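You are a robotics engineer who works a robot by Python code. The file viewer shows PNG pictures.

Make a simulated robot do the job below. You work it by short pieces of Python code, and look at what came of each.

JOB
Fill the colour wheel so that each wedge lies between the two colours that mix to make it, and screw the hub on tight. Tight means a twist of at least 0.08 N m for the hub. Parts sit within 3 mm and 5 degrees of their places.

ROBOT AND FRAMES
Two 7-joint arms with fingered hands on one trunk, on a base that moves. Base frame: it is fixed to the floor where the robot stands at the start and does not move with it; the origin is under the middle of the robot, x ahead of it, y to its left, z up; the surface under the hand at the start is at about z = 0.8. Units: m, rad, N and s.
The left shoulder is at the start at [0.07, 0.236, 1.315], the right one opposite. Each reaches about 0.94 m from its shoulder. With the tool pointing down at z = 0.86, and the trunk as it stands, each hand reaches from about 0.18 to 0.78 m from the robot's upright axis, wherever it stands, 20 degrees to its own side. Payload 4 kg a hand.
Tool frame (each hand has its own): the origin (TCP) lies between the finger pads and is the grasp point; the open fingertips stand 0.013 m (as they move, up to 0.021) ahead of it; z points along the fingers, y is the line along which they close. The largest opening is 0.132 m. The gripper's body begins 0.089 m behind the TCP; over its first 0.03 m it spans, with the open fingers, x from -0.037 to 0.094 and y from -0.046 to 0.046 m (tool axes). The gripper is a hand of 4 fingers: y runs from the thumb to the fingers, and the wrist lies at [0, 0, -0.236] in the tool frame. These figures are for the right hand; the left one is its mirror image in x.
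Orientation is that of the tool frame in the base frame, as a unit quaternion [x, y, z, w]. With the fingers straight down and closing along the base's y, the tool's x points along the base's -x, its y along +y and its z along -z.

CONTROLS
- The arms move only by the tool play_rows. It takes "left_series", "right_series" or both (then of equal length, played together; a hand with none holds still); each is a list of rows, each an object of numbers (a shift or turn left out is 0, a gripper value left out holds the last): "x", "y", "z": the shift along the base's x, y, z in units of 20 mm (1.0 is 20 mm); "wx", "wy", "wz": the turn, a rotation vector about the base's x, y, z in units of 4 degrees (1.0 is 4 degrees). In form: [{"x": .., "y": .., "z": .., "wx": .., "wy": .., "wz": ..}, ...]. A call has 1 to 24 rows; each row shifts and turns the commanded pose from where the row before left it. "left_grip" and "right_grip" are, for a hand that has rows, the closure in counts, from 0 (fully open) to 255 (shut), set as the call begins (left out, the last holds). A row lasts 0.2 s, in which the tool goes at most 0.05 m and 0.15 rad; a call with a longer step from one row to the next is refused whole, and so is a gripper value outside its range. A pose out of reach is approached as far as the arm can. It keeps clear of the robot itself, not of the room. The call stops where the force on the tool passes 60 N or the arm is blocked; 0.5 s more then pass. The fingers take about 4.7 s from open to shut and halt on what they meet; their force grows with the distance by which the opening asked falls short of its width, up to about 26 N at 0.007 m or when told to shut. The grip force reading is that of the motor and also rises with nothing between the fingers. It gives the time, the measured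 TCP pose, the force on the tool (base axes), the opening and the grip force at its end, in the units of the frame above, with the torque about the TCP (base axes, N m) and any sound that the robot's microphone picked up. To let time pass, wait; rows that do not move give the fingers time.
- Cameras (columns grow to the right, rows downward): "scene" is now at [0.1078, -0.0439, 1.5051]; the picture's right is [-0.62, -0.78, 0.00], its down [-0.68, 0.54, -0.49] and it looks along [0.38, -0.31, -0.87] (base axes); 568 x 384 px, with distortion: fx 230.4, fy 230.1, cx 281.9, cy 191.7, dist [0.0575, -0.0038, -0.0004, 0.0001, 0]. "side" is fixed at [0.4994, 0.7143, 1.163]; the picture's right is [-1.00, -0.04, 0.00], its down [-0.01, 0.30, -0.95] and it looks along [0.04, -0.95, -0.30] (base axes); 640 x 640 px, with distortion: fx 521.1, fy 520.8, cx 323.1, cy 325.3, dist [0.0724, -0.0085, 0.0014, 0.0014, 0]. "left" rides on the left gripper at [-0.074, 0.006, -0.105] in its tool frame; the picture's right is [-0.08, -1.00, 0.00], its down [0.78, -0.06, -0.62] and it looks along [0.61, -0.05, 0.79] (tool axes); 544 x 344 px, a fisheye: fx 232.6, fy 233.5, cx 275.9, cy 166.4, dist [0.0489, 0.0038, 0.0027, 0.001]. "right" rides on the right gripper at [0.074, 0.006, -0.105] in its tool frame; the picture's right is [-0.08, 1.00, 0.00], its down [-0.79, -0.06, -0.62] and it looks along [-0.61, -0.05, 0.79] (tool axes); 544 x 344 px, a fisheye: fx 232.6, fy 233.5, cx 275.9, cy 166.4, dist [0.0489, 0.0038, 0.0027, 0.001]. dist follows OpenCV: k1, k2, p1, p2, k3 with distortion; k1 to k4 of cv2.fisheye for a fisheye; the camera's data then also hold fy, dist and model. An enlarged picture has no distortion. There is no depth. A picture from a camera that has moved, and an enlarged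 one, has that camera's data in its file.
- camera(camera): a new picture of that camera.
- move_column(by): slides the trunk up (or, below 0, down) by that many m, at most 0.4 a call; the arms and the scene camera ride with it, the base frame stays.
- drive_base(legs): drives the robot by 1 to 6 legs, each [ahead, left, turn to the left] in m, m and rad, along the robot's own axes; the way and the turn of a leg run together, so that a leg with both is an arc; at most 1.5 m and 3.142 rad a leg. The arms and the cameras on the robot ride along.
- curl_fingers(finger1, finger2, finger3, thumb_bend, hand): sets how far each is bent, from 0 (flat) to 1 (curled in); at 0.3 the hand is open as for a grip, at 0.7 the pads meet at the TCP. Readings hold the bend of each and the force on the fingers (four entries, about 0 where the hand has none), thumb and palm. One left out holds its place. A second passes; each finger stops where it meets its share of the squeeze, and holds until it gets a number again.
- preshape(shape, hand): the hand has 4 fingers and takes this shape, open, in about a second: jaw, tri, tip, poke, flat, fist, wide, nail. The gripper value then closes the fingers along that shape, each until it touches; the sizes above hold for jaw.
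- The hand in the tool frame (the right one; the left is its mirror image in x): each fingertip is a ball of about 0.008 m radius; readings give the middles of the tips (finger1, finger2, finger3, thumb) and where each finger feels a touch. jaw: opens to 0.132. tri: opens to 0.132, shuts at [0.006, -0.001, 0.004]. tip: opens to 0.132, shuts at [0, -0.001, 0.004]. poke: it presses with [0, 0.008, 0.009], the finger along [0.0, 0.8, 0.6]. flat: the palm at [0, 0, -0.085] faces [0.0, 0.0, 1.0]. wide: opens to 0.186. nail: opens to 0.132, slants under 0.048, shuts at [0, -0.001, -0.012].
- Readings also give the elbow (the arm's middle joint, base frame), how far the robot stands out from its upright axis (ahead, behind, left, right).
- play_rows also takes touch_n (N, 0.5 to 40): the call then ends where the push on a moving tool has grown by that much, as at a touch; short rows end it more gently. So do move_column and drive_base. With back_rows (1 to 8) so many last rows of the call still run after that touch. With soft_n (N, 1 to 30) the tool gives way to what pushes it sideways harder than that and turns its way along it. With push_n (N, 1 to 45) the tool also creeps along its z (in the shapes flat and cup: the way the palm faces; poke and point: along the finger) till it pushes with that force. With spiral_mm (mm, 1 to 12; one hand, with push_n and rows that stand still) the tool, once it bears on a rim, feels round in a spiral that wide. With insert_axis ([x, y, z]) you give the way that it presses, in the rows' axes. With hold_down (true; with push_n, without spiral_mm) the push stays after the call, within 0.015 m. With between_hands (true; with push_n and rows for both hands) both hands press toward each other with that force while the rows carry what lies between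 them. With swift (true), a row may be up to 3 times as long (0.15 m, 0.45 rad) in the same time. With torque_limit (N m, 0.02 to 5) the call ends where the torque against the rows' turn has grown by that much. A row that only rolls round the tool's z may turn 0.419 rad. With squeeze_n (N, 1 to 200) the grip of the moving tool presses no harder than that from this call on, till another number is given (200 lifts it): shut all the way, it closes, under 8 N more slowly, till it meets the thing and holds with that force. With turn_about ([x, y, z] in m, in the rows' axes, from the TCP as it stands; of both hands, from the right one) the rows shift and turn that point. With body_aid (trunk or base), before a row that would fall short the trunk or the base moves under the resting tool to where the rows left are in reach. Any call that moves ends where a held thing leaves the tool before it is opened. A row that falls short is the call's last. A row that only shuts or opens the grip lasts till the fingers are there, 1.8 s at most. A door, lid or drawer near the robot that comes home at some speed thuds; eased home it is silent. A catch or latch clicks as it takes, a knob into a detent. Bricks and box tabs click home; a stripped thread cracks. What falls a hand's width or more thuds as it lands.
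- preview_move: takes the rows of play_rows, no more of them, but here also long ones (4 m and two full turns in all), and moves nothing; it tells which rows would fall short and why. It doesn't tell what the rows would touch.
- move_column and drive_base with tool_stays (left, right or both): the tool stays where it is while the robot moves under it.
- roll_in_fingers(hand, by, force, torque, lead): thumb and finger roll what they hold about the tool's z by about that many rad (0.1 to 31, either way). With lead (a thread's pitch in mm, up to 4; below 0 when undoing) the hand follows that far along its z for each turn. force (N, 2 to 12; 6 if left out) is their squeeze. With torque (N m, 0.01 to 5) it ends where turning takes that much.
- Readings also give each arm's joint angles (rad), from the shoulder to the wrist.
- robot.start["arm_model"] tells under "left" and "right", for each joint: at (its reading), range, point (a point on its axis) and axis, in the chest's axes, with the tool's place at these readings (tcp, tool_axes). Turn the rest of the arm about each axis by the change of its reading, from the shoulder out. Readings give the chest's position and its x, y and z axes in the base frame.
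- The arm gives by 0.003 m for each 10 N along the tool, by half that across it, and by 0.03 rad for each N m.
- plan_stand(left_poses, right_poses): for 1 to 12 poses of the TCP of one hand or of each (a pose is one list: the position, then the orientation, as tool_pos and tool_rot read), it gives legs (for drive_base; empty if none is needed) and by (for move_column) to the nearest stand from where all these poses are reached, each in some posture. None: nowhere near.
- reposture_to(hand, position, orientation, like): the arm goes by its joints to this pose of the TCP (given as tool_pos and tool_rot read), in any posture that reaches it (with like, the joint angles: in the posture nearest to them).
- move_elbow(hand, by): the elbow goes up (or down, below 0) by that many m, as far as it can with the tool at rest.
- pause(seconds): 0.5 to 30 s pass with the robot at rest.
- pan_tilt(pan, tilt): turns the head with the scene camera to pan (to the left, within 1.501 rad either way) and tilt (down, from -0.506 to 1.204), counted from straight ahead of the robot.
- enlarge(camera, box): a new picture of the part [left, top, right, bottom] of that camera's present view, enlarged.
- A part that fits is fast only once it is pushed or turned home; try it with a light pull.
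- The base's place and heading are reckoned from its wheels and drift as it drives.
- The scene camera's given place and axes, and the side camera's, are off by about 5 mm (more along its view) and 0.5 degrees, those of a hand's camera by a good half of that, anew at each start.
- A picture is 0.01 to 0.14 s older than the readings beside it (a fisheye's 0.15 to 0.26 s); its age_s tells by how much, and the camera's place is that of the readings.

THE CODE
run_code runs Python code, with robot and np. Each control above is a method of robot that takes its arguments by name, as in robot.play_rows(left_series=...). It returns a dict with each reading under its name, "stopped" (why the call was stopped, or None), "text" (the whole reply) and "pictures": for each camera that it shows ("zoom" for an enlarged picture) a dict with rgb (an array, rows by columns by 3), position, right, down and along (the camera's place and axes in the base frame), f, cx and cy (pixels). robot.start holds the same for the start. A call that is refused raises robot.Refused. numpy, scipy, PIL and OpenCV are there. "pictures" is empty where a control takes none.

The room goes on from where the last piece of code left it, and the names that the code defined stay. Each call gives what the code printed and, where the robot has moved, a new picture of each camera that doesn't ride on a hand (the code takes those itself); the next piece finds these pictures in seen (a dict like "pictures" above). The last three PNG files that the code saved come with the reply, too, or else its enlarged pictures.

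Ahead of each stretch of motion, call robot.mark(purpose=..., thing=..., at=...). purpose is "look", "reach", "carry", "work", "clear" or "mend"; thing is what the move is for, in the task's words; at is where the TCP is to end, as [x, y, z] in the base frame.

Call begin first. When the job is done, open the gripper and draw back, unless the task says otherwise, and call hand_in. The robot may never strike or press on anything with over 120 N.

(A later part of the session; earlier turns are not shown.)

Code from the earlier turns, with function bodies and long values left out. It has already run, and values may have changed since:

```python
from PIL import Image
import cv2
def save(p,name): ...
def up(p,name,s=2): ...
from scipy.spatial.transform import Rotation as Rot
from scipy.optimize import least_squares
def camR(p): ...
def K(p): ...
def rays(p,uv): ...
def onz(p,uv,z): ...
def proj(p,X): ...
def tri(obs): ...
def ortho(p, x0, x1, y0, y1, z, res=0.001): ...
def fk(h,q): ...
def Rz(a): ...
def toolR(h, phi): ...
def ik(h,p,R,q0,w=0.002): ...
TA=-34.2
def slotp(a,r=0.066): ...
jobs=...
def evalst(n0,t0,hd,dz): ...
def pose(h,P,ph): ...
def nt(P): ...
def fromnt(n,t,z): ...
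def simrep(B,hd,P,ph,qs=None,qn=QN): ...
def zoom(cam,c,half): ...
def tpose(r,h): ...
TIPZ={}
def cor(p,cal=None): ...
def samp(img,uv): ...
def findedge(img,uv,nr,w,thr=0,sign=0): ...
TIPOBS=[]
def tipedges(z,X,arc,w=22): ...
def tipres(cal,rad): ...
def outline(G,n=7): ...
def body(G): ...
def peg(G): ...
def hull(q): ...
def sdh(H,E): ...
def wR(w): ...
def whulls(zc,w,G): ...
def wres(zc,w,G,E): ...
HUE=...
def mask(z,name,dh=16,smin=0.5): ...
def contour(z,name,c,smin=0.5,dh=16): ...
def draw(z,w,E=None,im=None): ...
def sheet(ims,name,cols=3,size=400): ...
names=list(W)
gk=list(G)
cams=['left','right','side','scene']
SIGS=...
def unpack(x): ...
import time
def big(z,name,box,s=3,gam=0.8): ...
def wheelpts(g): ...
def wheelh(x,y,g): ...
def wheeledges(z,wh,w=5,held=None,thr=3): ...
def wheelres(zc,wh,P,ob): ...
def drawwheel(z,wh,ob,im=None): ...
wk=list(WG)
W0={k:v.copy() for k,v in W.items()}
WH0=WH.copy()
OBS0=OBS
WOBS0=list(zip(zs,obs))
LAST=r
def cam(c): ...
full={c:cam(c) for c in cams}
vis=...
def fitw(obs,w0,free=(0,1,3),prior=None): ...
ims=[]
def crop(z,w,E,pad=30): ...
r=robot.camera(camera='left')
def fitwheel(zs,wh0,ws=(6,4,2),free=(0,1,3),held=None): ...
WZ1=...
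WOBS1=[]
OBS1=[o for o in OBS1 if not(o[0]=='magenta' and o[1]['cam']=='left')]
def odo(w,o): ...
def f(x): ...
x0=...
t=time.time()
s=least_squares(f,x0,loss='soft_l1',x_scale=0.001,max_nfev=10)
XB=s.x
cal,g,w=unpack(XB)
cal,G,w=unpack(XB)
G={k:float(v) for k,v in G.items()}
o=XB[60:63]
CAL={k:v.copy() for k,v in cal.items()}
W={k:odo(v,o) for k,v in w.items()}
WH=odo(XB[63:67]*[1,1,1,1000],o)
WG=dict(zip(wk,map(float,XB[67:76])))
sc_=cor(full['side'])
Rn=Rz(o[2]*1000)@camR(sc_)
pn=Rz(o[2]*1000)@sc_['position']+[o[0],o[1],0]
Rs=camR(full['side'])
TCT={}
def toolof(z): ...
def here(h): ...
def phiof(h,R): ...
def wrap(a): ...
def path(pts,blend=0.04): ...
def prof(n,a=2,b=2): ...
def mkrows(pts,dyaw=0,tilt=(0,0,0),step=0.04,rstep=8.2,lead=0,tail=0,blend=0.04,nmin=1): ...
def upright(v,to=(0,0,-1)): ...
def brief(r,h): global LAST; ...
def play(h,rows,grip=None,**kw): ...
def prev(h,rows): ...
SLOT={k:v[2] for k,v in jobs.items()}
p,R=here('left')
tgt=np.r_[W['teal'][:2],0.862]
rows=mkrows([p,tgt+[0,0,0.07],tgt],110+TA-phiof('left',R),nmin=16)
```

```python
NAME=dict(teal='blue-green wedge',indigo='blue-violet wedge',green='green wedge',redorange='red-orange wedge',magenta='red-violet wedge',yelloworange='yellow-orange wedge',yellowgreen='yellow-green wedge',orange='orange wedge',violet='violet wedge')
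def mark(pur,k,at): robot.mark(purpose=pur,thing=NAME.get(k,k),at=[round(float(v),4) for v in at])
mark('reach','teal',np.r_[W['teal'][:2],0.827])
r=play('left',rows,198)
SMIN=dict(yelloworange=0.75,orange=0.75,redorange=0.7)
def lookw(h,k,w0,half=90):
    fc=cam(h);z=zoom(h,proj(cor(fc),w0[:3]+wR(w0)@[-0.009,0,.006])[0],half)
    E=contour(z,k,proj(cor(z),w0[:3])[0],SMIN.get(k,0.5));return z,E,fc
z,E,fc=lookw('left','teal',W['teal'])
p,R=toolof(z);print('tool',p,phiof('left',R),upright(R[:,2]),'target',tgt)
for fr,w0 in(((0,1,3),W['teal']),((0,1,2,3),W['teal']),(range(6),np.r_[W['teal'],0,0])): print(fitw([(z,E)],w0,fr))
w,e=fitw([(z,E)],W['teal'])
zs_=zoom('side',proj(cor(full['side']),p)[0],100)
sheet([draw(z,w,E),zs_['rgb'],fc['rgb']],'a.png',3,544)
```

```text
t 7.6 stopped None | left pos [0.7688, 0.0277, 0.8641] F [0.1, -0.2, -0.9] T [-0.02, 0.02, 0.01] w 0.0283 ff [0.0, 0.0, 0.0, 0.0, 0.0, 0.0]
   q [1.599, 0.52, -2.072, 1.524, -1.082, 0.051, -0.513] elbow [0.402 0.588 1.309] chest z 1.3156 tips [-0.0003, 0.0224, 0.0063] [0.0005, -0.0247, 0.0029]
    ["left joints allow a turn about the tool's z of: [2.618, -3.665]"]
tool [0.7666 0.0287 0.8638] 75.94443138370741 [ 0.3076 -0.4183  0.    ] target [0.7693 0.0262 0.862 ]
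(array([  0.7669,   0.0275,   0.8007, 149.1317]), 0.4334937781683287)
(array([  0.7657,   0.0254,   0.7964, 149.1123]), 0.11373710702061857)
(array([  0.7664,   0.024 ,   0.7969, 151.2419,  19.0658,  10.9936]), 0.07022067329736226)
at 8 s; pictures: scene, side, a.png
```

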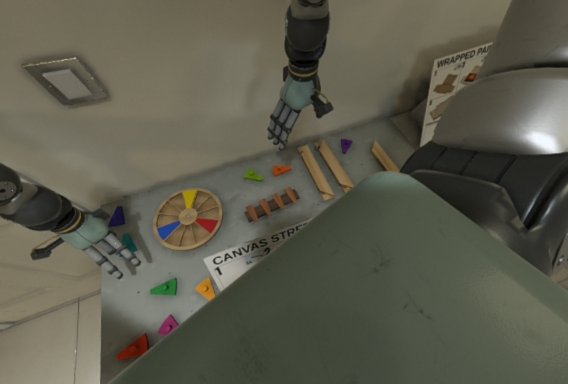

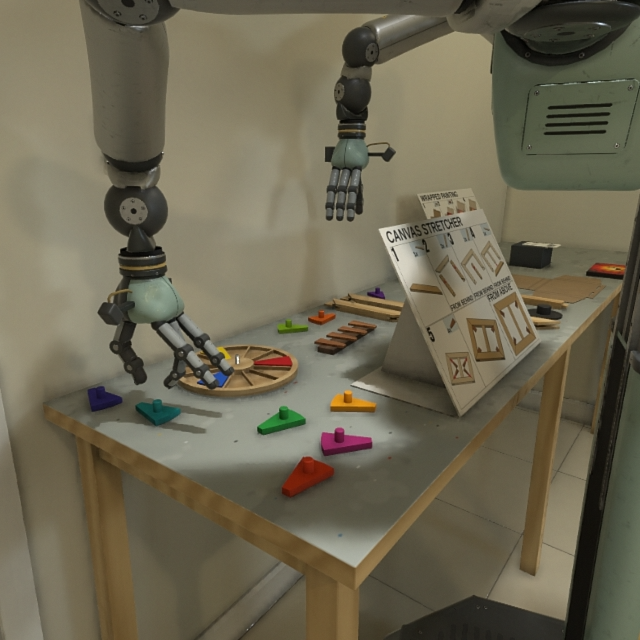

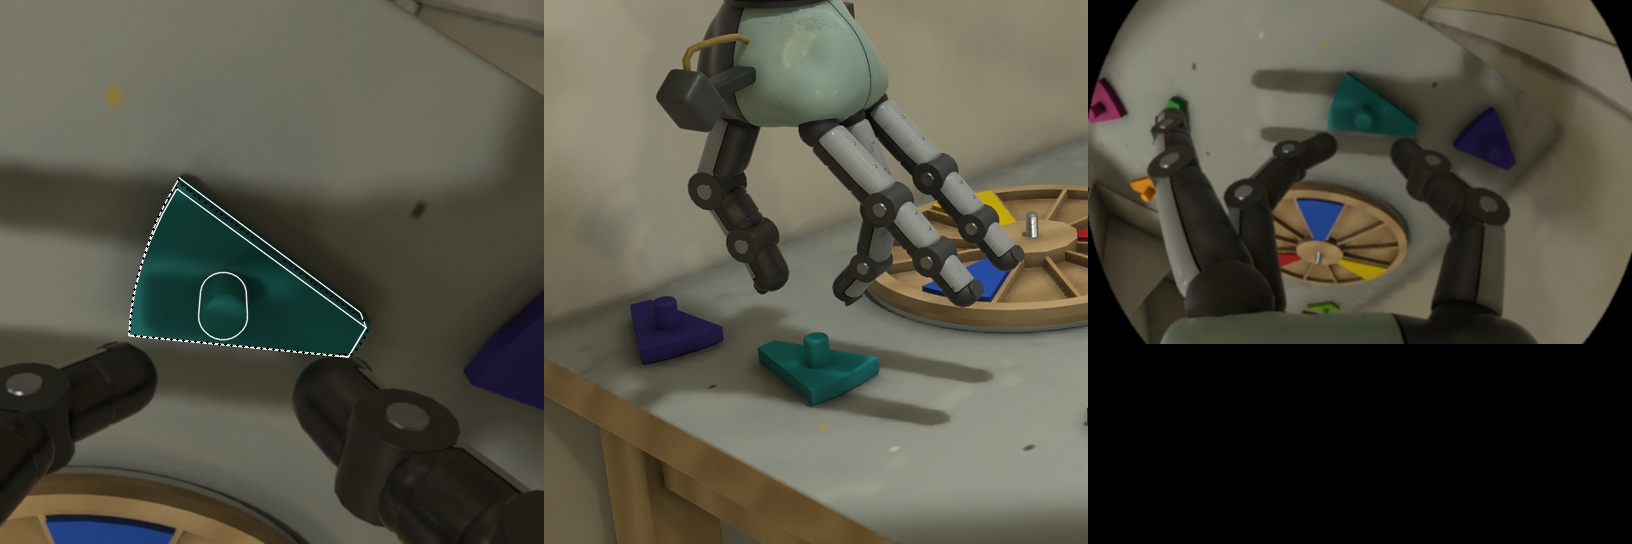

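```python
def lift(im): return 255*(np.asarray(im,float)/255)**0.55
def wedgepts(zc,w):
    # visible edges of the body: points and tangents in the wedge frame
    o=outline(G);R=wR(w);c=R.T@(zc['position']-w[:3]);P=[];T=[];S=[]
    for a,b in zip(o,np.roll(o,-1,0)):
        L=np.linalg.norm(b-a);t=(b-a)/L;n=np.array([t[1],-t[0]]);m=max(3,int(L/0.0025)) if L>0.02 else (7 if L>0.009 else 3)
        q=a+(b-a)*((np.arange(m)+0.8)/(m+0.6))[:,None];front=(c[:2]-a)@n>0
        P.append(np.c_[q,np.full(m,G['h'])]);T.append(np.tile(np.r_[t,0],(m,1)));S+=[not front]*m
        if front: P.append(np.c_[q,np.zeros(m)]);T.append(np.tile(np.r_[t,0],(m,1)));S+=[True]*m
    for s_ in(1,-1):
        d=c[:2]/np.linalg.norm(c[:2]);a=np.arccos(G['pr']/np.linalg.norm(c[:2]));q=G['pr']*(Rz(np.degrees(s_*a))[:2,:2]@d)
        P.append(np.c_[np.tile(q,(3,1)),G['h']+np.array([.003,.007,.011])]);T.append(np.tile([0,0,s_],(3,1)));S+=[False]*3
    return np.vstack(P),np.vstack(T),np.array(S)
def wedgeedges(z,k,w,win,toponly=False):
    zc=cor(z);P,T,S=wedgepts(zc,w);R=wR(w);X=P@R.T+w[:3];uv=proj(zc,X);t=proj(zc,X+1e-4*T@R.T)-uv;t/=np.linalg.norm(t,axis=1,keepdims=True);n=np.c_[t[:,1],-t[:,0]]
    c=proj(zc,w[:3]+R@[-0.005,0,G['h']/2])[0];n*=np.sign(((uv-c)*n).sum(1))[:,None]
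    hsv=cv2.cvtColor(cv2.GaussianBlur(z['rgb'].astype(np.float32)/255,(0,0),1.2),cv2.COLOR_RGB2HSV)
    m=((abs((hsv[...,0]-HUE[k]+180)%360-180)<28)&(hsv[...,1]>0.42)).astype(float)[...,None]
    v=samp(m,uv-n*(win+1.5))[:,0]>0.5
    pg=sdh(whulls(zc,w,G)[1],uv)>3;pg[-6:]=True;v&=pg
    if toponly: v&=P[:,2]>1e-4
    E,ok=findedge(lift(z['rgb']),uv,n,win,2.5);v&=ok;v&=samp(m,E-n*3)[:,0]>0.5
    return P[v],E[v],n[v]
def fitw2(zs,k,w0,free=(0,1,3),wins=(5,3,2),prior=None,toponly=False):
    free=list(free);w=np.array(w0,float);sc=np.array([1,1,1,1000,1000,1000.])[:len(w)];zc=[cor(z) for z in zs]
    for win in wins:
        obs=[wedgeedges(z,k,w,win,toponly) for z in zs]
        def mk(x): v=w.copy();v[free]=x*sc[free];return v
        def f(x):
            v=mk(x);r=np.concatenate([((proj(z,P@wR(v).T+v[:3])-E)*n).sum(1) for z,(P,E,n) in zip(zc,obs)])
            return r if prior is None else np.r_[r,((v-w0)/prior)[free]]
        s=least_squares(f,(w/sc)[free],loss='cauchy',f_scale=max(0.6,win/3),x_scale=0.001);w=mk(s.x)
    return w,obs,round(float(np.median(abs(s.fun))),2)
def lit(z): q=dict(z);q['rgb']=lift(z['rgb']).astype(np.uint8);return q
z,E,fc=lookw('left','teal',W['teal'],62)
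for fr,w0 in(((0,1,2,3),w),(range(6),np.r_[w,0,0]),((0,1,3),w)):
    w2,ob,e=fitw2([z],'teal',w0,fr);print(w2,e,len(ob[0][0]))
def drawtips(z,h,pR=None,im=None):
    p,R=pR or here(h);zc=cor(z);im=lit(z)['rgb'] if im is None else im
    for X in np.array(LAST[h+'_fingertips'])@R.T+p:
        d=X-zc['position'];d/=np.linalg.norm(d);a=np.cross(d,[0,0,1]);a/=np.linalg.norm(a);b=np.cross(d,a)
        th=np.linspace(0,6.283,30)[:,None]
        for q in proj(zc,X+0.0085*(np.cos(th)*a+np.sin(th)*b)):
            if abs(q).max()<2000: cv2.circle(im,(int(round(q[0])),int(round(q[1]))),1,(255,0,0),-1)
    return im
zt=zoom('left',proj(cor(fc),p)[0],62);zs_=zoom('side',proj(cor(full['side']),p-[0,0,.02])[0],54)
sheet([draw(lit(z),w2,ob[0][1]),drawtips(zt,'left'),drawtips(zs_,'left')],'a.png',3,600)
print(tpose(LAST,'left')[0],upright(tpose(LAST,'left')[1][:,2]))
```

```text
[  0.7679   0.0292   0.804  149.1191] 0.31 114
[  0.7678   0.0289   0.8033 149.3533   2.2861   0.636 ] 0.18 117
[  0.7676   0.0285   0.8007 148.8117] 0.98 111
[0.7688 0.0277 0.8641] [ 0.1209 -0.3415  0.    ]
at 8 s; pictures: a.png
```

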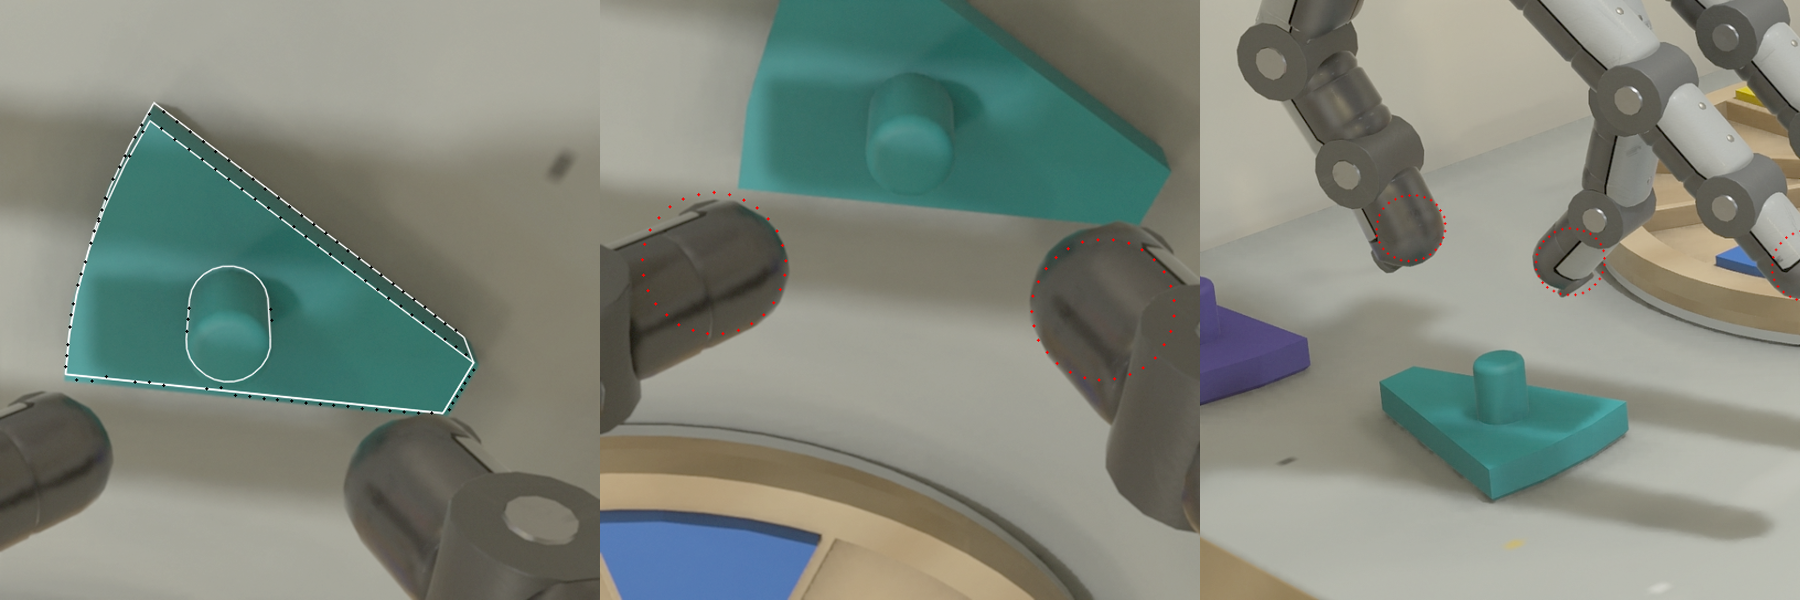

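```python
# refit the camera-to-tool transforms with separate radii for thumb and finger
TO=[]
for z_,X,E_ in TIPOBS:
    p_,R_=tpose(robot.start,z_['cam']);Xt=R_.T@(X-p_);TO.append((z_['cam'],Xt,rays(z_,E_)@camR(z_),Xt[1]<0))
def addtips(h,z_,arcs):
    p_,R_=toolof(z_);zl=lit(z_)
    for i,a in zip((1,3),arcs):
        Xt=np.array(LAST[h+'_fingertips'][i])*[0,1,1];E_=tipedges(zl,R_@Xt+p_,a,14);TO.append((h,Xt,rays(z_,E_)@camR(z_),i==3))
addtips('left',zt,[(-80,60),(-210,-100)])
TCT0=dict(TCT)
def refit_tct():
    def mk(x): return {h:(TCT0[h][0]+x[6*i:6*i+3],cv2.Rodrigues(x[6*i+3:6*i+6].copy())[0]@TCT0[h][1]) for i,h in enumerate(('left','right'))}
    def f(x):
        T=mk(x);return np.concatenate([(np.linalg.norm(np.cross(d,T[h][0]+T[h][1]@Xt),axis=1)-x[12+int(th)])/0.0004 for h,Xt,d,th in TO]+[x[:12]/0.003])
    s=least_squares(f,np.r_[np.zeros(12),.008,.0095],loss='soft_l1',x_scale=0.001);print(s.x,np.median(abs(s.fun))*0.4);return mk(s.x)
TCT=refit_tct()
p,R=here('left');w2,ob,e=fitw2([z],'teal',np.r_[w2[:2],0.802,w2[3]]);print(p,w2)
tgt=np.r_[w2[:2]+0.0005*R[:2,1],0.8263]
mark('reach','teal',tgt)
r=play('left',mkrows([p,tgt],step=0.016),210)
print(here('left')[0],tgt)
r=play('left',[{}],255,squeeze_n=8)
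p,R=here('left');print(p)
zt=zoom('left',proj(cor(cam('left')),p-[0,0,.012])[0],75);zs_=zoom('side',proj(cor(full['side']),p)[0],54)
sheet([drawtips(zt,'left'),drawtips(zs_,'left')],'a.png',2,700)
```

```text
[ 0.0008  0.0003 -0.0009 -0.0002  0.0025  0.0049 -0.001   0.0003 -0.0009  0.      0.0001 -0.0019  0.008   0.0097] 0.07692157347627404
[0.7675 0.0288 0.8646] [  0.7677   0.0287   0.802  149.1162]
t 8.7 stopped None | left pos [0.7686, 0.0286, 0.8248] F [-0.9, 0.0, 0.7] T [-0.01, 0.01, -0.02] w 0.0243 ff [0.0, 0.0, 0.1, 0.0, 0.6, 0.0]
   q [1.524, 0.489, -2.087, 1.45, -1.028, 0.024, -0.543] elbow [0.41  0.576 1.285] chest z 1.3156 tips [0.0003, 0.0197, 0.005] [-0.0009, -0.0207, 0.0029]
    ['left_touch: [-, -, -, [-0.0032, -0.0219, 0.0138]]', "left joints allow a turn about the tool's z of: [2.618, -3.84]"]
[0.7677 0.0283 0.8261] [0.7672 0.0288 0.8263]
t 10.4 stopped None | left pos [0.7685, 0.0288, 0.8249] F [-0.2, 0.4, 0.2] T [-0.01, -0.02, 0.0] w 0.0097 ff [0.0, 7.1, 0.0, 0.1, 7.4, 0.0]
   q [1.524, 0.49, -2.087, 1.452, -1.028, 0.024, -0.543] elbow [0.406 0.578 1.284] chest z 1.3155 tips [0.0009, 0.0115, 0.0054] [0.0001, -0.0125, 0.0029]
    ['left_mean force: [-0.04, 0.0, 0.04]', 'left_touch: [-, [-0.001, 0.007, 0.0048], -, [-0.0001, -0.0069, 0.0045]]', 'right_mean force: [0.03, -0.12, -0.06]', "left joints allow a turn about the tool's z of: [2.618, -3.84]"]
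[0.7676 0.0285 0.8262]
at 10 s; pictures: scene, side, a.png
```

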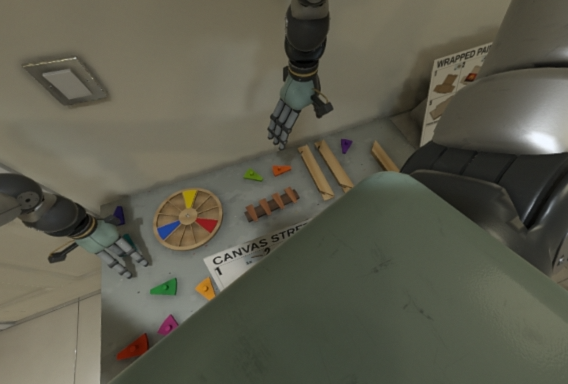

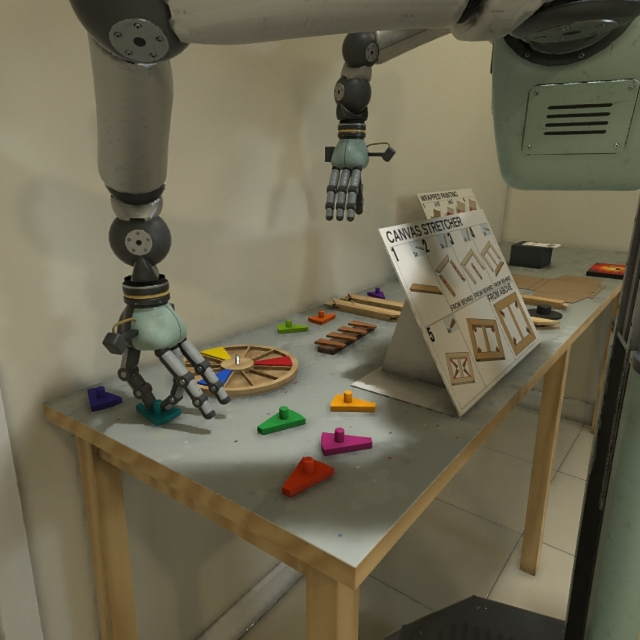

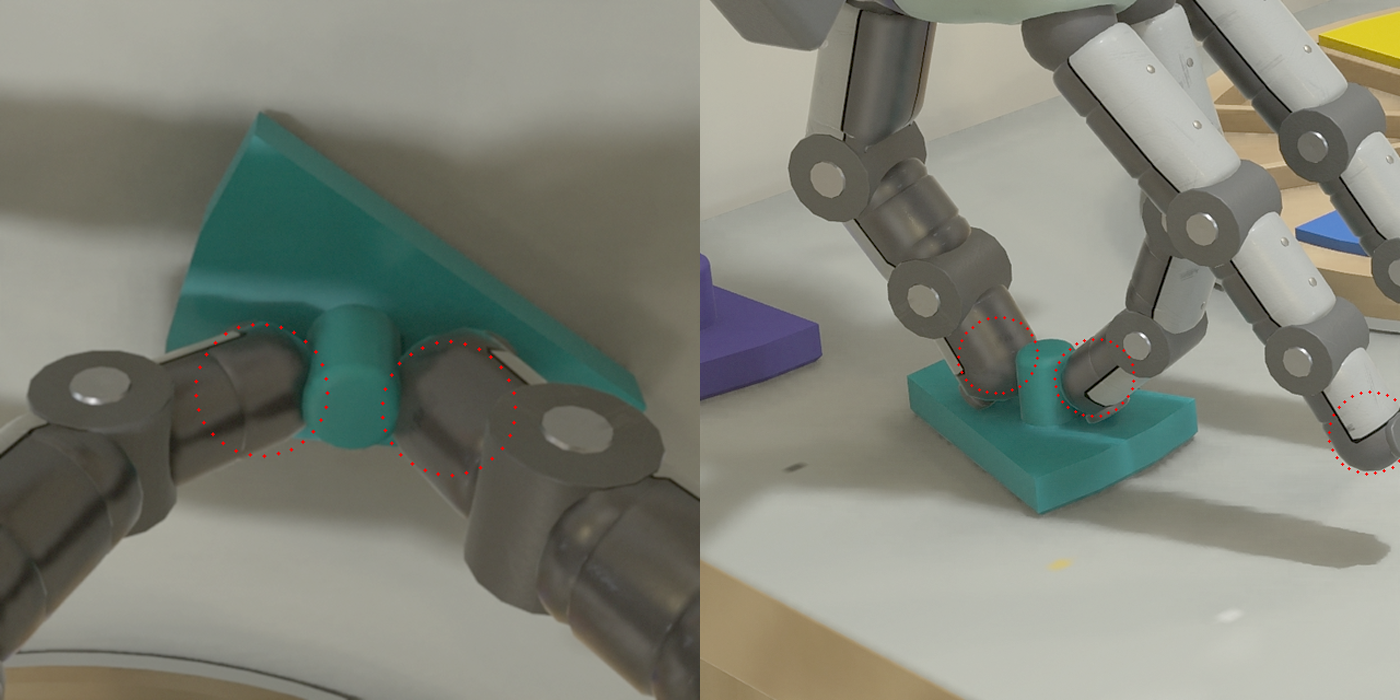

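```python
RP=0.0723
def seat(k,wh=None):
    wh=WH if wh is None else wh;a=wh[3]+SLOT[k];return np.r_[wh[:3]+RP*Rz(a)[:,0]-[0,0,WG['fd']],a]
def zw(c,w0,half):
    fc=cam(c);return zoom(c,proj(cor(fc),w0[:3]+wR(w0)@[-0.009,0,.006])[0],half)
z=zw('left',w2,70);zs_=zw('side',w2,54)
wa,ob,e=fitw2([z],'teal',np.r_[w2,0,0],range(6),(12,6,3,2));print('hand',wa,e,len(ob[0][0]))
wb,ob2,e=fitw2([zs_],'teal',W['teal'],(0,1,3),(8,4,2));print('side',wb,e)
wc,ob,e=fitw2([z],'teal',wa[:4],(0,1,2,3),(3,2));print('hand',wc,e,len(ob[0][0]))
def inhand(h,w):
    p,R=here(h);return R.T@(w[:3]-p),R.T@wR(w)
def w6(P,R):
    a=np.degrees(np.arctan2(R[1,0]-R[0,1],R[0,0]+R[1,1]));v=np.degrees(cv2.Rodrigues(Rz(a).T@R)[0].ravel());return np.r_[P,a,v[:2]]
def heldpose(h):
    p,R=here(h);return w6(p+R@IH[0],R@IH[1])
IH=inhand('left',wc);print(IH[0])
sheet([draw(lit(z),wc,ob[0][1]),draw(lit(zs_),wb,ob2[0][1])],'a.png',2,600)
def carryrows(h,k,up=0.045,hov=0.014,dy=None,via=None):
    p,R=here(h);w=heldpose(h);s=seat(k);d=wrap(s[3]-w[3])
    if dy is not None: d=dy+wrap(d-dy)
    tg=s[:3]+[0,0,hov]-Rz(d)@(w[:3]-p);zz=p[2]+up
    pts=[p,np.r_[p[:2],zz]]+(via or [])+[np.r_[tg[:2],zz],tg]
    return mkrows(pts,d,step=0.035,lead=2,tail=1,blend=0.025),tg,d
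rows,tg,d=carryrows('left','teal');print(tg,d);prev('left',rows)
assert e<1 and abs(wrap(wc[3]-wb[3]))<3
mark('carry','teal',tg-[0,0,.014]);r=play('left',rows)
wp=heldpose('left');print('pred',wp,'seat',seat('teal'))
ZH=zw('left',wp,90);ZS=zw('side',wp,54);ZC_=zoom('scene',proj(cor(cam('scene')),WH[:3])[0],47)
sheet([draw(lit(q),wp) for q in(ZH,ZS,ZC_)],'b.png',3,600)
```

```text
hand [  0.7677   0.0292   0.8018 149.3253   2.1937  -0.1584] 0.11 80
side [  0.7681   0.0269   0.8007 149.8391] 0.62
hand [  0.7658   0.0252   0.7889 149.2056] 0.3 80
[0.0034 0.0009 0.0373]
[ 0.7416 -0.0968  0.8591] -106.84735184503639
18 rows: every row is in reach
left fingertips at the last pose, as now bent (base frame): [[0.81, -0.03, 0.861], [0.749, -0.087, 0.852], [0.771, -0.006, 0.861], [0.736, -0.109, 0.854]]
t 14.5 stopped None | left pos [0.7422, -0.0959, 0.8575] F [0.2, 0.0, -0.4] T [0.0, 0.0, 0.03] w 0.0098 ff [0.0, 6.9, 0.1, 0.0, 7.1, 0.0]
   q [1.634, 0.155, -2.189, 1.356, -0.988, 0.182, -2.149] elbow [0.467 0.479 1.316] chest z 1.3159 tips [0.0009, 0.0115, 0.0054] [0.0001, -0.0125, 0.0029]
    ['left_touch: [-, [-0.001, 0.0065, 0.0054], -, [-0.0014, -0.0063, 0.0043]]', "left joints allow a turn about the tool's z of: [1.047, -5.411]"]
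pred [ 0.7399 -0.0942  0.8201 42.2934  0.0162  0.0744] seat [ 0.739  -0.0942  0.8078 42.3582]
at 15 s; pictures: scene, side, a.png, b.png
```

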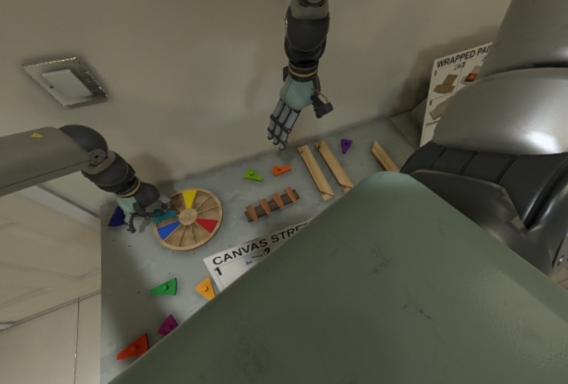

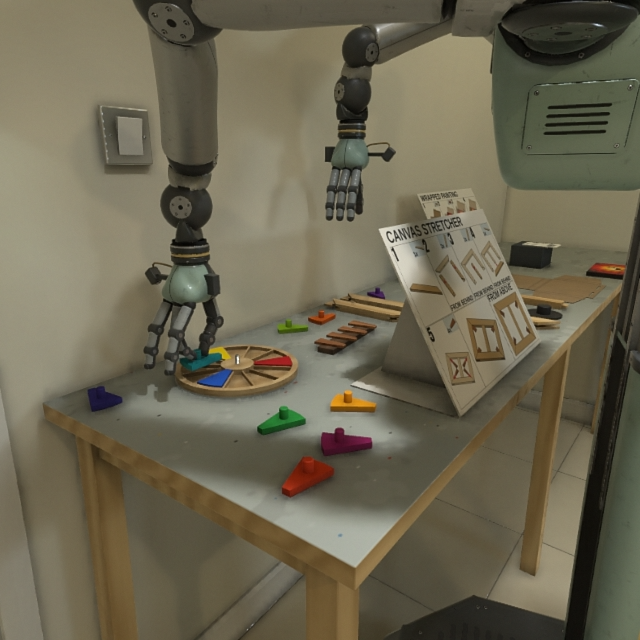

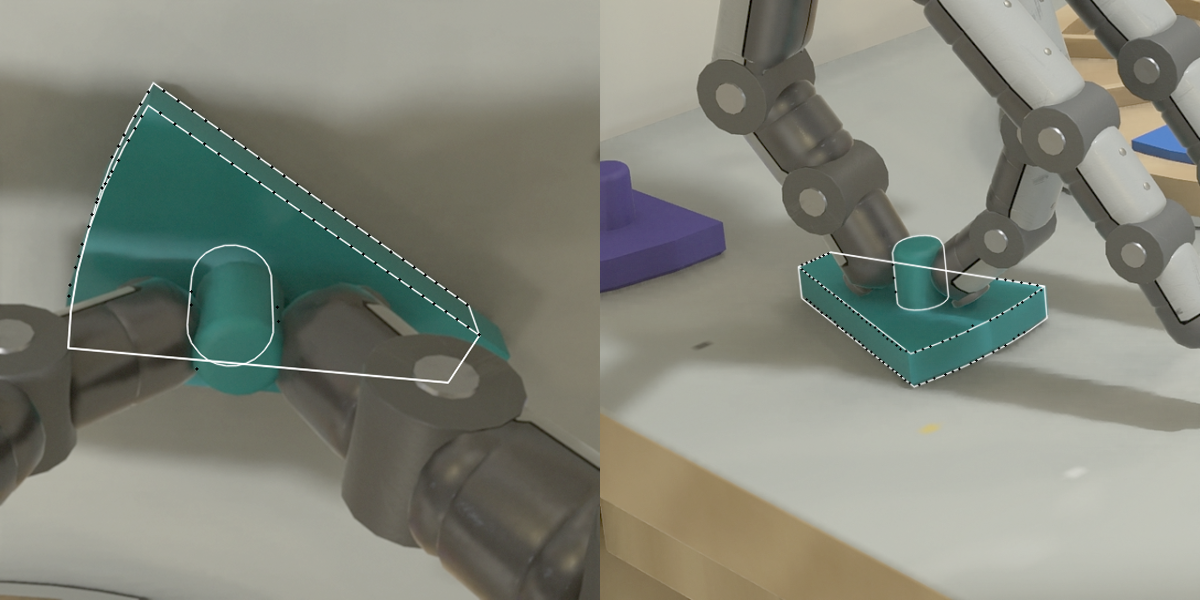

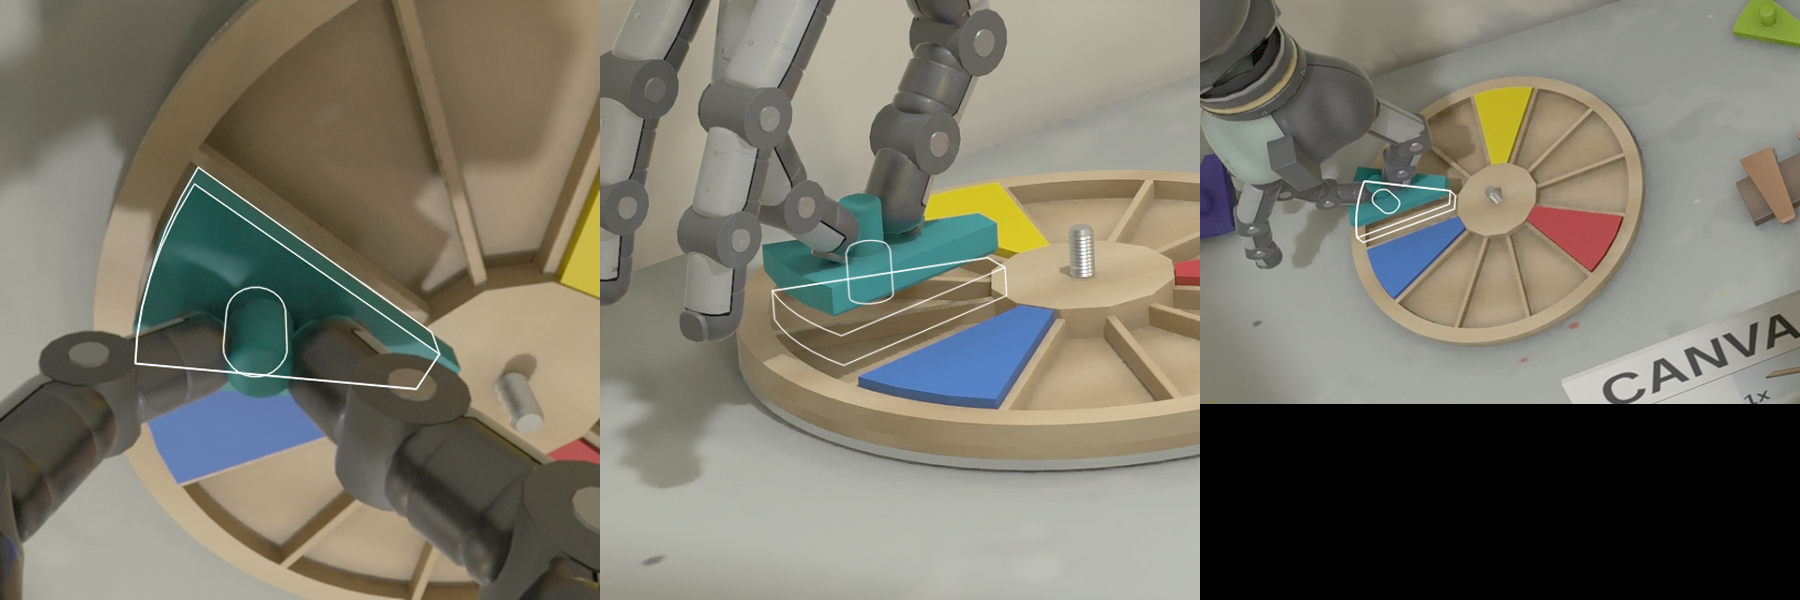

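```python
def moved(z,wfit,wref):
    M=wR(wref)@wR(wfit).T;q=dict(z);q['position']=M@(z['position']-wfit[:3])+wref[:3]
    for a in('right','down','along'): q[a]=M@z[a]
    return q
def measure(h,k,wp,use=('side','scene'),show=True,wins=(10,5,3,2)):
    zh=zw(h,wp,72);fc=cam(h);zwide=zoom(h,proj(cor(fc),(WH[:3]+2*wp[:3])/3)[0],140)
    pr=np.array([.001,.001,.0005,1,1,1])
    w1,ob,e1=fitw2([zh],k,wp,range(6),wins,prior=pr)
    wh,wo,e=fitwheel([zwide],WH,(8,5,3),(0,1,3),held=w1)
    wh,wo,e=fitwheel([zwide],wh,(4,3),(0,1,2,3),held=w1)
    wh,wo,e=fitwheel([zwide,zh],np.r_[wh,0,0],(3,2),range(6),held=w1)
    print('hand: wheel off',wh-np.r_[WH,0,0],round(e,2),len(wo[0][0]))
    s=seat(k);rel=lambda w:np.r_[Rz(s[3]).T@(w[:3]-s[:3])*1000,wrap(w[3]-s[3]),w[4:]].round(2)
    M=wR(WH)@wR(wh).T;w2=w6(M@(w1[:3]-wh[:3])+WH[:3],M@wR(w1));print('hand only: rel (rad,tan,z mm; yaw,roll,pitch)',rel(w2),e1,len(ob[0][0]))
    zs=[moved(zh,wh,WH)];ims=[drawwheel(lit(zwide),wh,wo[0])]
    for c in use:
        z=zoom(c,proj(cor(cam(c)),(WH[:3]+wp[:3])/2)[0],54 if c=='side' else 47)
        v,o_,e=fitwheel([z],WH,(4,3,2),(0,1,3),held=w2);print(c,'wheel off',v-WH,round(e,2),len(o_[0][0]))
        if len(o_[0][0])>60 and e<0.7: zs.append(moved(z,v,WH))
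    w3,ob,e=fitw2(zs,k,w2,range(6),(3,2,2),prior=pr*3);print('joint: rel',rel(w3),e,[len(o[0]) for o in ob])
    if show: sheet(ims+[crop(lit(z),w3,o[1],60) for z,o in zip(zs,ob)],'a.png',4,450)
    return w3,w6(M.T@(w3[:3]-WH[:3])+wh[:3],M.T@wR(w3))
pg,Rg=toolof(z);IH=(Rg.T@(wa[:3]-pg),Rg.T@wR(wa));print(IH[0])
wm,wl=measure('left','teal',heldpose('left'));print(inhand('left',wl)[0])
```

```text
[-0.0008  0.0001  0.0244]
hand: wheel off [ 0.      0.0028 -0.0012  0.0073 -0.0569 -0.119 ] 0.24 269
hand only: rel (rad,tan,z mm; yaw,roll,pitch) [-0.45 -7.18 26.2   0.76  2.64  2.13] 0.2 57
side wheel off [ 0.0001 -0.0004  0.     -0.0115] 0.29 304
scene wheel off [ 0.      0.0001  0.     -0.006 ] 0.15 409
joint: rel [-0.58 -7.04 24.72 -0.19  0.07 -0.04] 0.51 [62, 109, 95]
[-0.0009  0.0003  0.0259]
at 15 s; pictures: a.png
```

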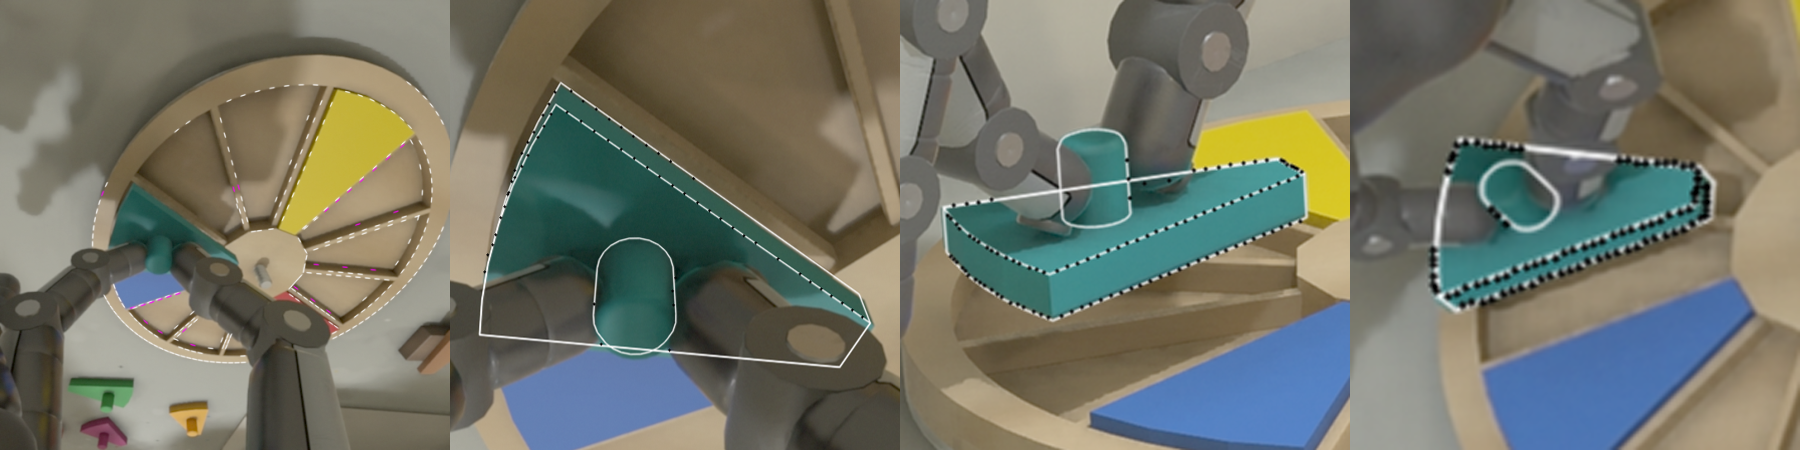

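```python
IH=inhand('left',wl)
def alignrows(h,k,wm,dz,step=0.012,tilt=True,mid=None):
    p,R=here(h);s=seat(k);d=wrap(s[3]-wm[3]);tl=upright(wR(wm)[:,2],(0,0,1)) if tilt else np.zeros(3)
    if np.linalg.norm(tl)<0.8: tl=np.zeros(3)
    off=R@IH[0];M=Rz(d)@cv2.Rodrigues(np.radians(tl))[0]
    D=s[:3]+[0,0,dz]-wm[:3]+off-M@off
    if mid is None: return mkrows([p,p+D],d,tl,step=step),p+D
    D1=np.r_[D[:2],min(0,D[2]+mid-dz)]
    return mkrows([p,p+D1],d,tl,step=step)+mkrows([p+D1,p+D],step=step),p+D
rows,tg=alignrows('left','teal',wm,0.012,0.009);r=play('left',rows)
wm,wl=measure('left','teal',heldpose('left'))
```

```text
t 15.2 stopped None | left pos [0.7388, -0.0922, 0.8449] F [0.3, -0.2, -0.3] T [-0.03, -0.03, 0.0] w 0.0098 ff [0.1, 6.8, 0.1, 0.1, 7.1, 0.1]
   q [1.614, 0.162, -2.197, 1.363, -0.974, 0.161, -2.147] elbow [0.467 0.483 1.311] chest z 1.3159 tips [0.0009, 0.0115, 0.0054] [0.0001, -0.0125, 0.0029]
    ['left_touch: [-, [-0.0005, 0.0067, 0.006], -, [-0.0012, -0.0074, 0.0036]]', "left joints allow a turn about the tool's z of: [1.047, -5.411]"]
hand: wheel off [-0.0015  0.0021 -0.0038 -0.0326 -0.0599 -0.0041] 0.26 256
hand only: rel (rad,tan,z mm; yaw,roll,pitch) [-0.01 -1.76 16.81  0.94  2.75  2.35] 0.22 63
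side wheel off [ 0.0001 -0.0004  0.     -0.0254] 0.27 246
scene wheel off [ 0.0001  0.0002  0.     -0.0121] 0.14 399
joint: rel [-0.85 -1.17 16.06  2.26  4.33  6.12] 0.83 [64, 42, 69]
at 15 s; pictures: scene, side, a.png
```

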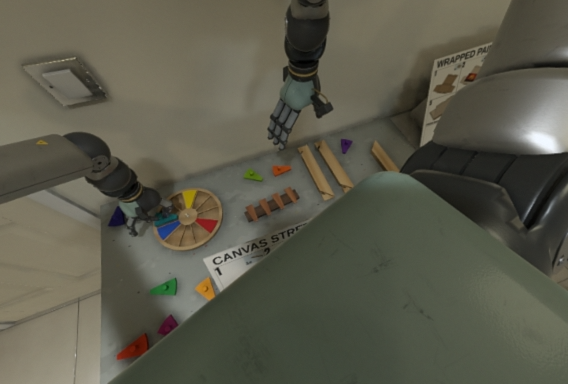

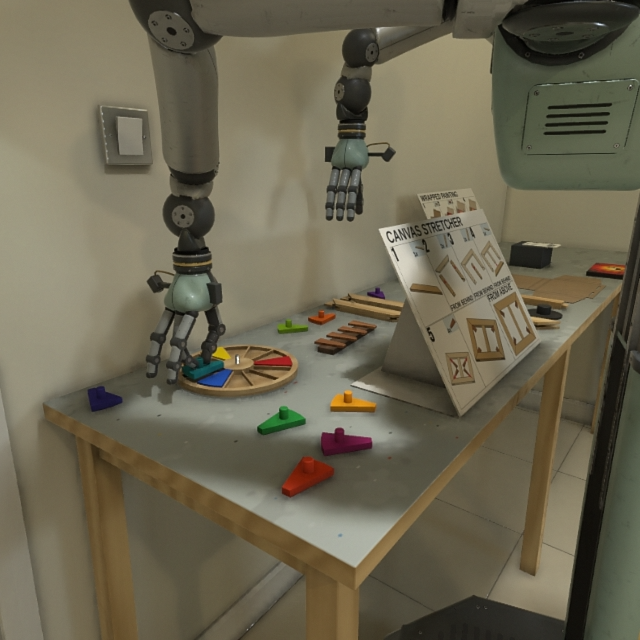

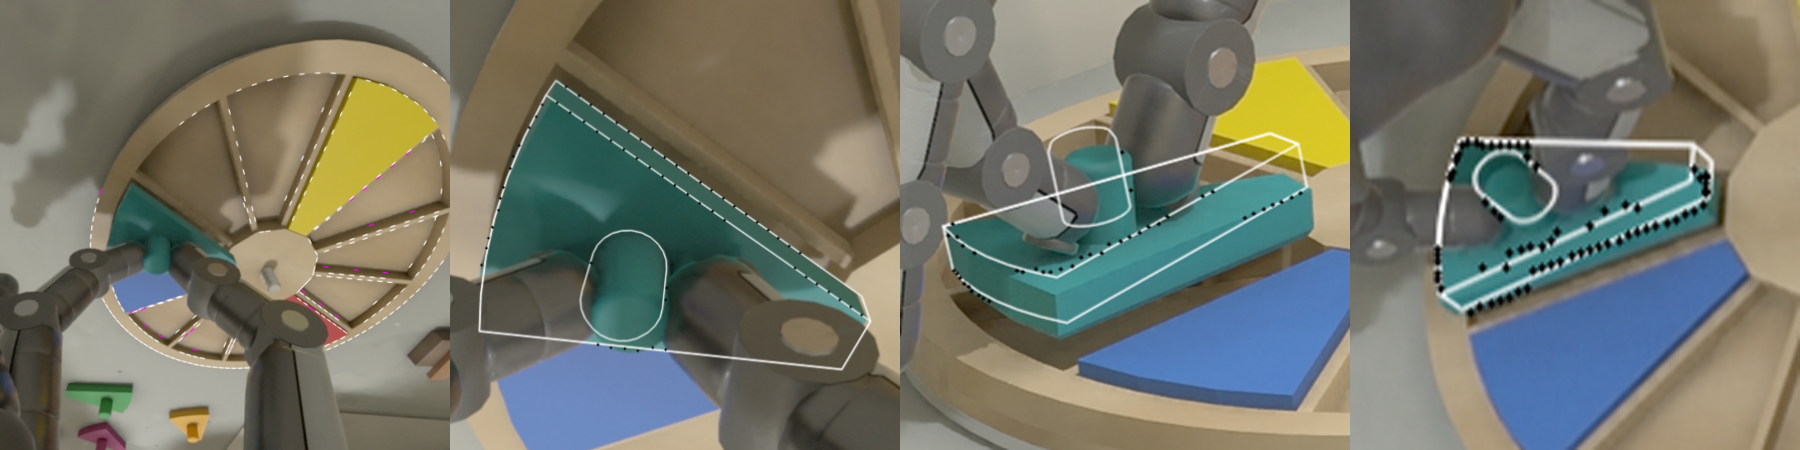

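```python
wm,wl=measure('left','teal',heldpose('left'));print(cam('left')['age_s'],here('left')[0])
```

```text
hand: wheel off [-0.0015  0.0021 -0.0038 -0.0454 -0.059   0.009 ] 0.25 233
hand only: rel (rad,tan,z mm; yaw,roll,pitch) [-0.01 -1.68 16.65  0.92  2.83  2.33] 0.26 65
side wheel off [ 0.0001 -0.0004  0.     -0.022 ] 0.28 249
scene wheel off [ 0.0001  0.0002  0.     -0.0151] 0.15 398
joint: rel [-0.83 -1.1  15.79  2.39  4.34  6.63] 0.8 [67, 46, 70]
0.222 [ 0.7381 -0.0934  0.8458]
at 15 s; pictures: a.png
```

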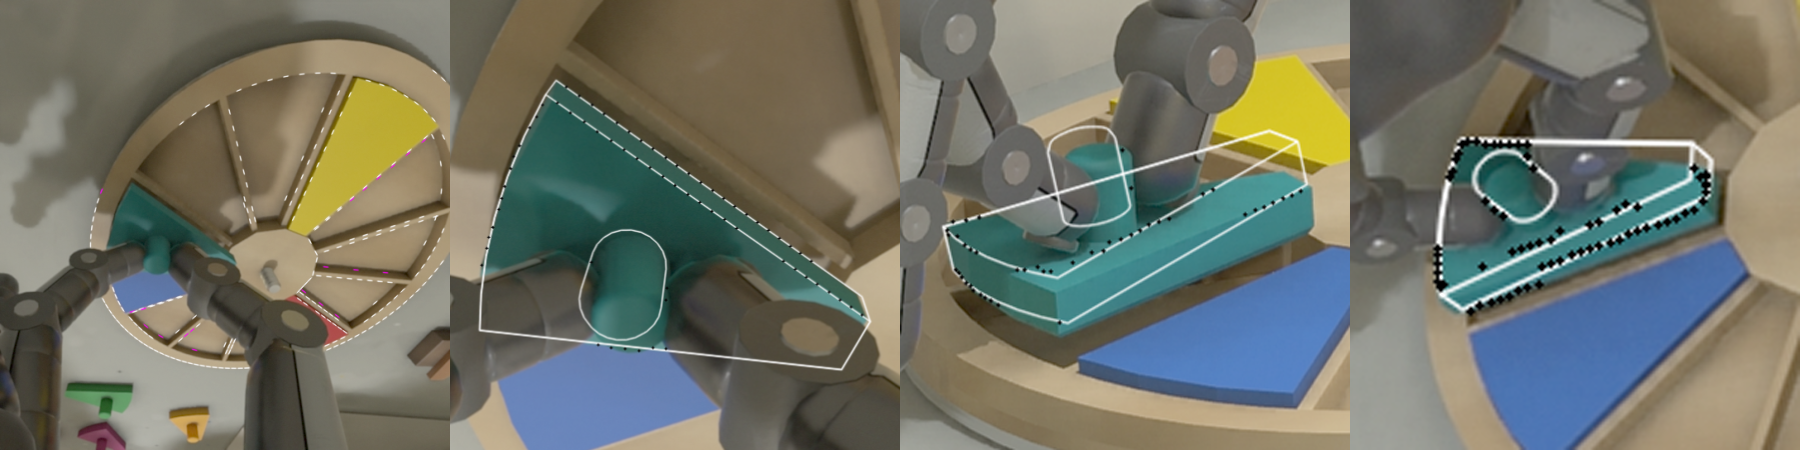

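```python
r=robot.pause(seconds=0.5);brief(r,'left')
wm,wl=measure('left','teal',heldpose('left'));print(here('left')[0])
```

```text
t 15.7 stopped None | left pos [0.7389, -0.0927, 0.8446] F [-0.4, 0.0, -1.0] T [0.04, 0.02, 0.02] w 0.0098 ff [0.1, 7.0, 0.1, 0.0, 7.0, 0.1]
   q [1.613, 0.161, -2.197, 1.361, -0.972, 0.161, -2.147] elbow [0.467 0.483 1.311] chest z 1.3159 tips [0.0009, 0.0115, 0.0054] [0.0001, -0.0125, 0.0029]
    ['left_mean force: [0.2, 0.13, 0.08]', 'left_touch: [-, [-0.0005, 0.007, 0.0053], -, [-0.0006, -0.0067, 0.0046]]', 'right_mean force: [-0.24, -0.06, 0.08]']
hand: wheel off [ 0.0001  0.0001  0.0001 -0.0421 -0.0698  0.0773] 0.25 261
hand only: rel (rad,tan,z mm; yaw,roll,pitch) [-0.09  0.35 12.53  1.28  2.79  3.1 ] 0.2 61
side wheel off [ 0.0001 -0.0004  0.     -0.0243] 0.25 254
scene wheel off [ 0.      0.0003  0.     -0.0041] 0.14 401
joint: rel [ 0.13 -0.23 12.54 -0.04 -0.2  -0.16] 0.33 [63, 108, 91]
[ 0.7384 -0.0938  0.8455]
at 16 s; pictures: scene, side, a.png
```

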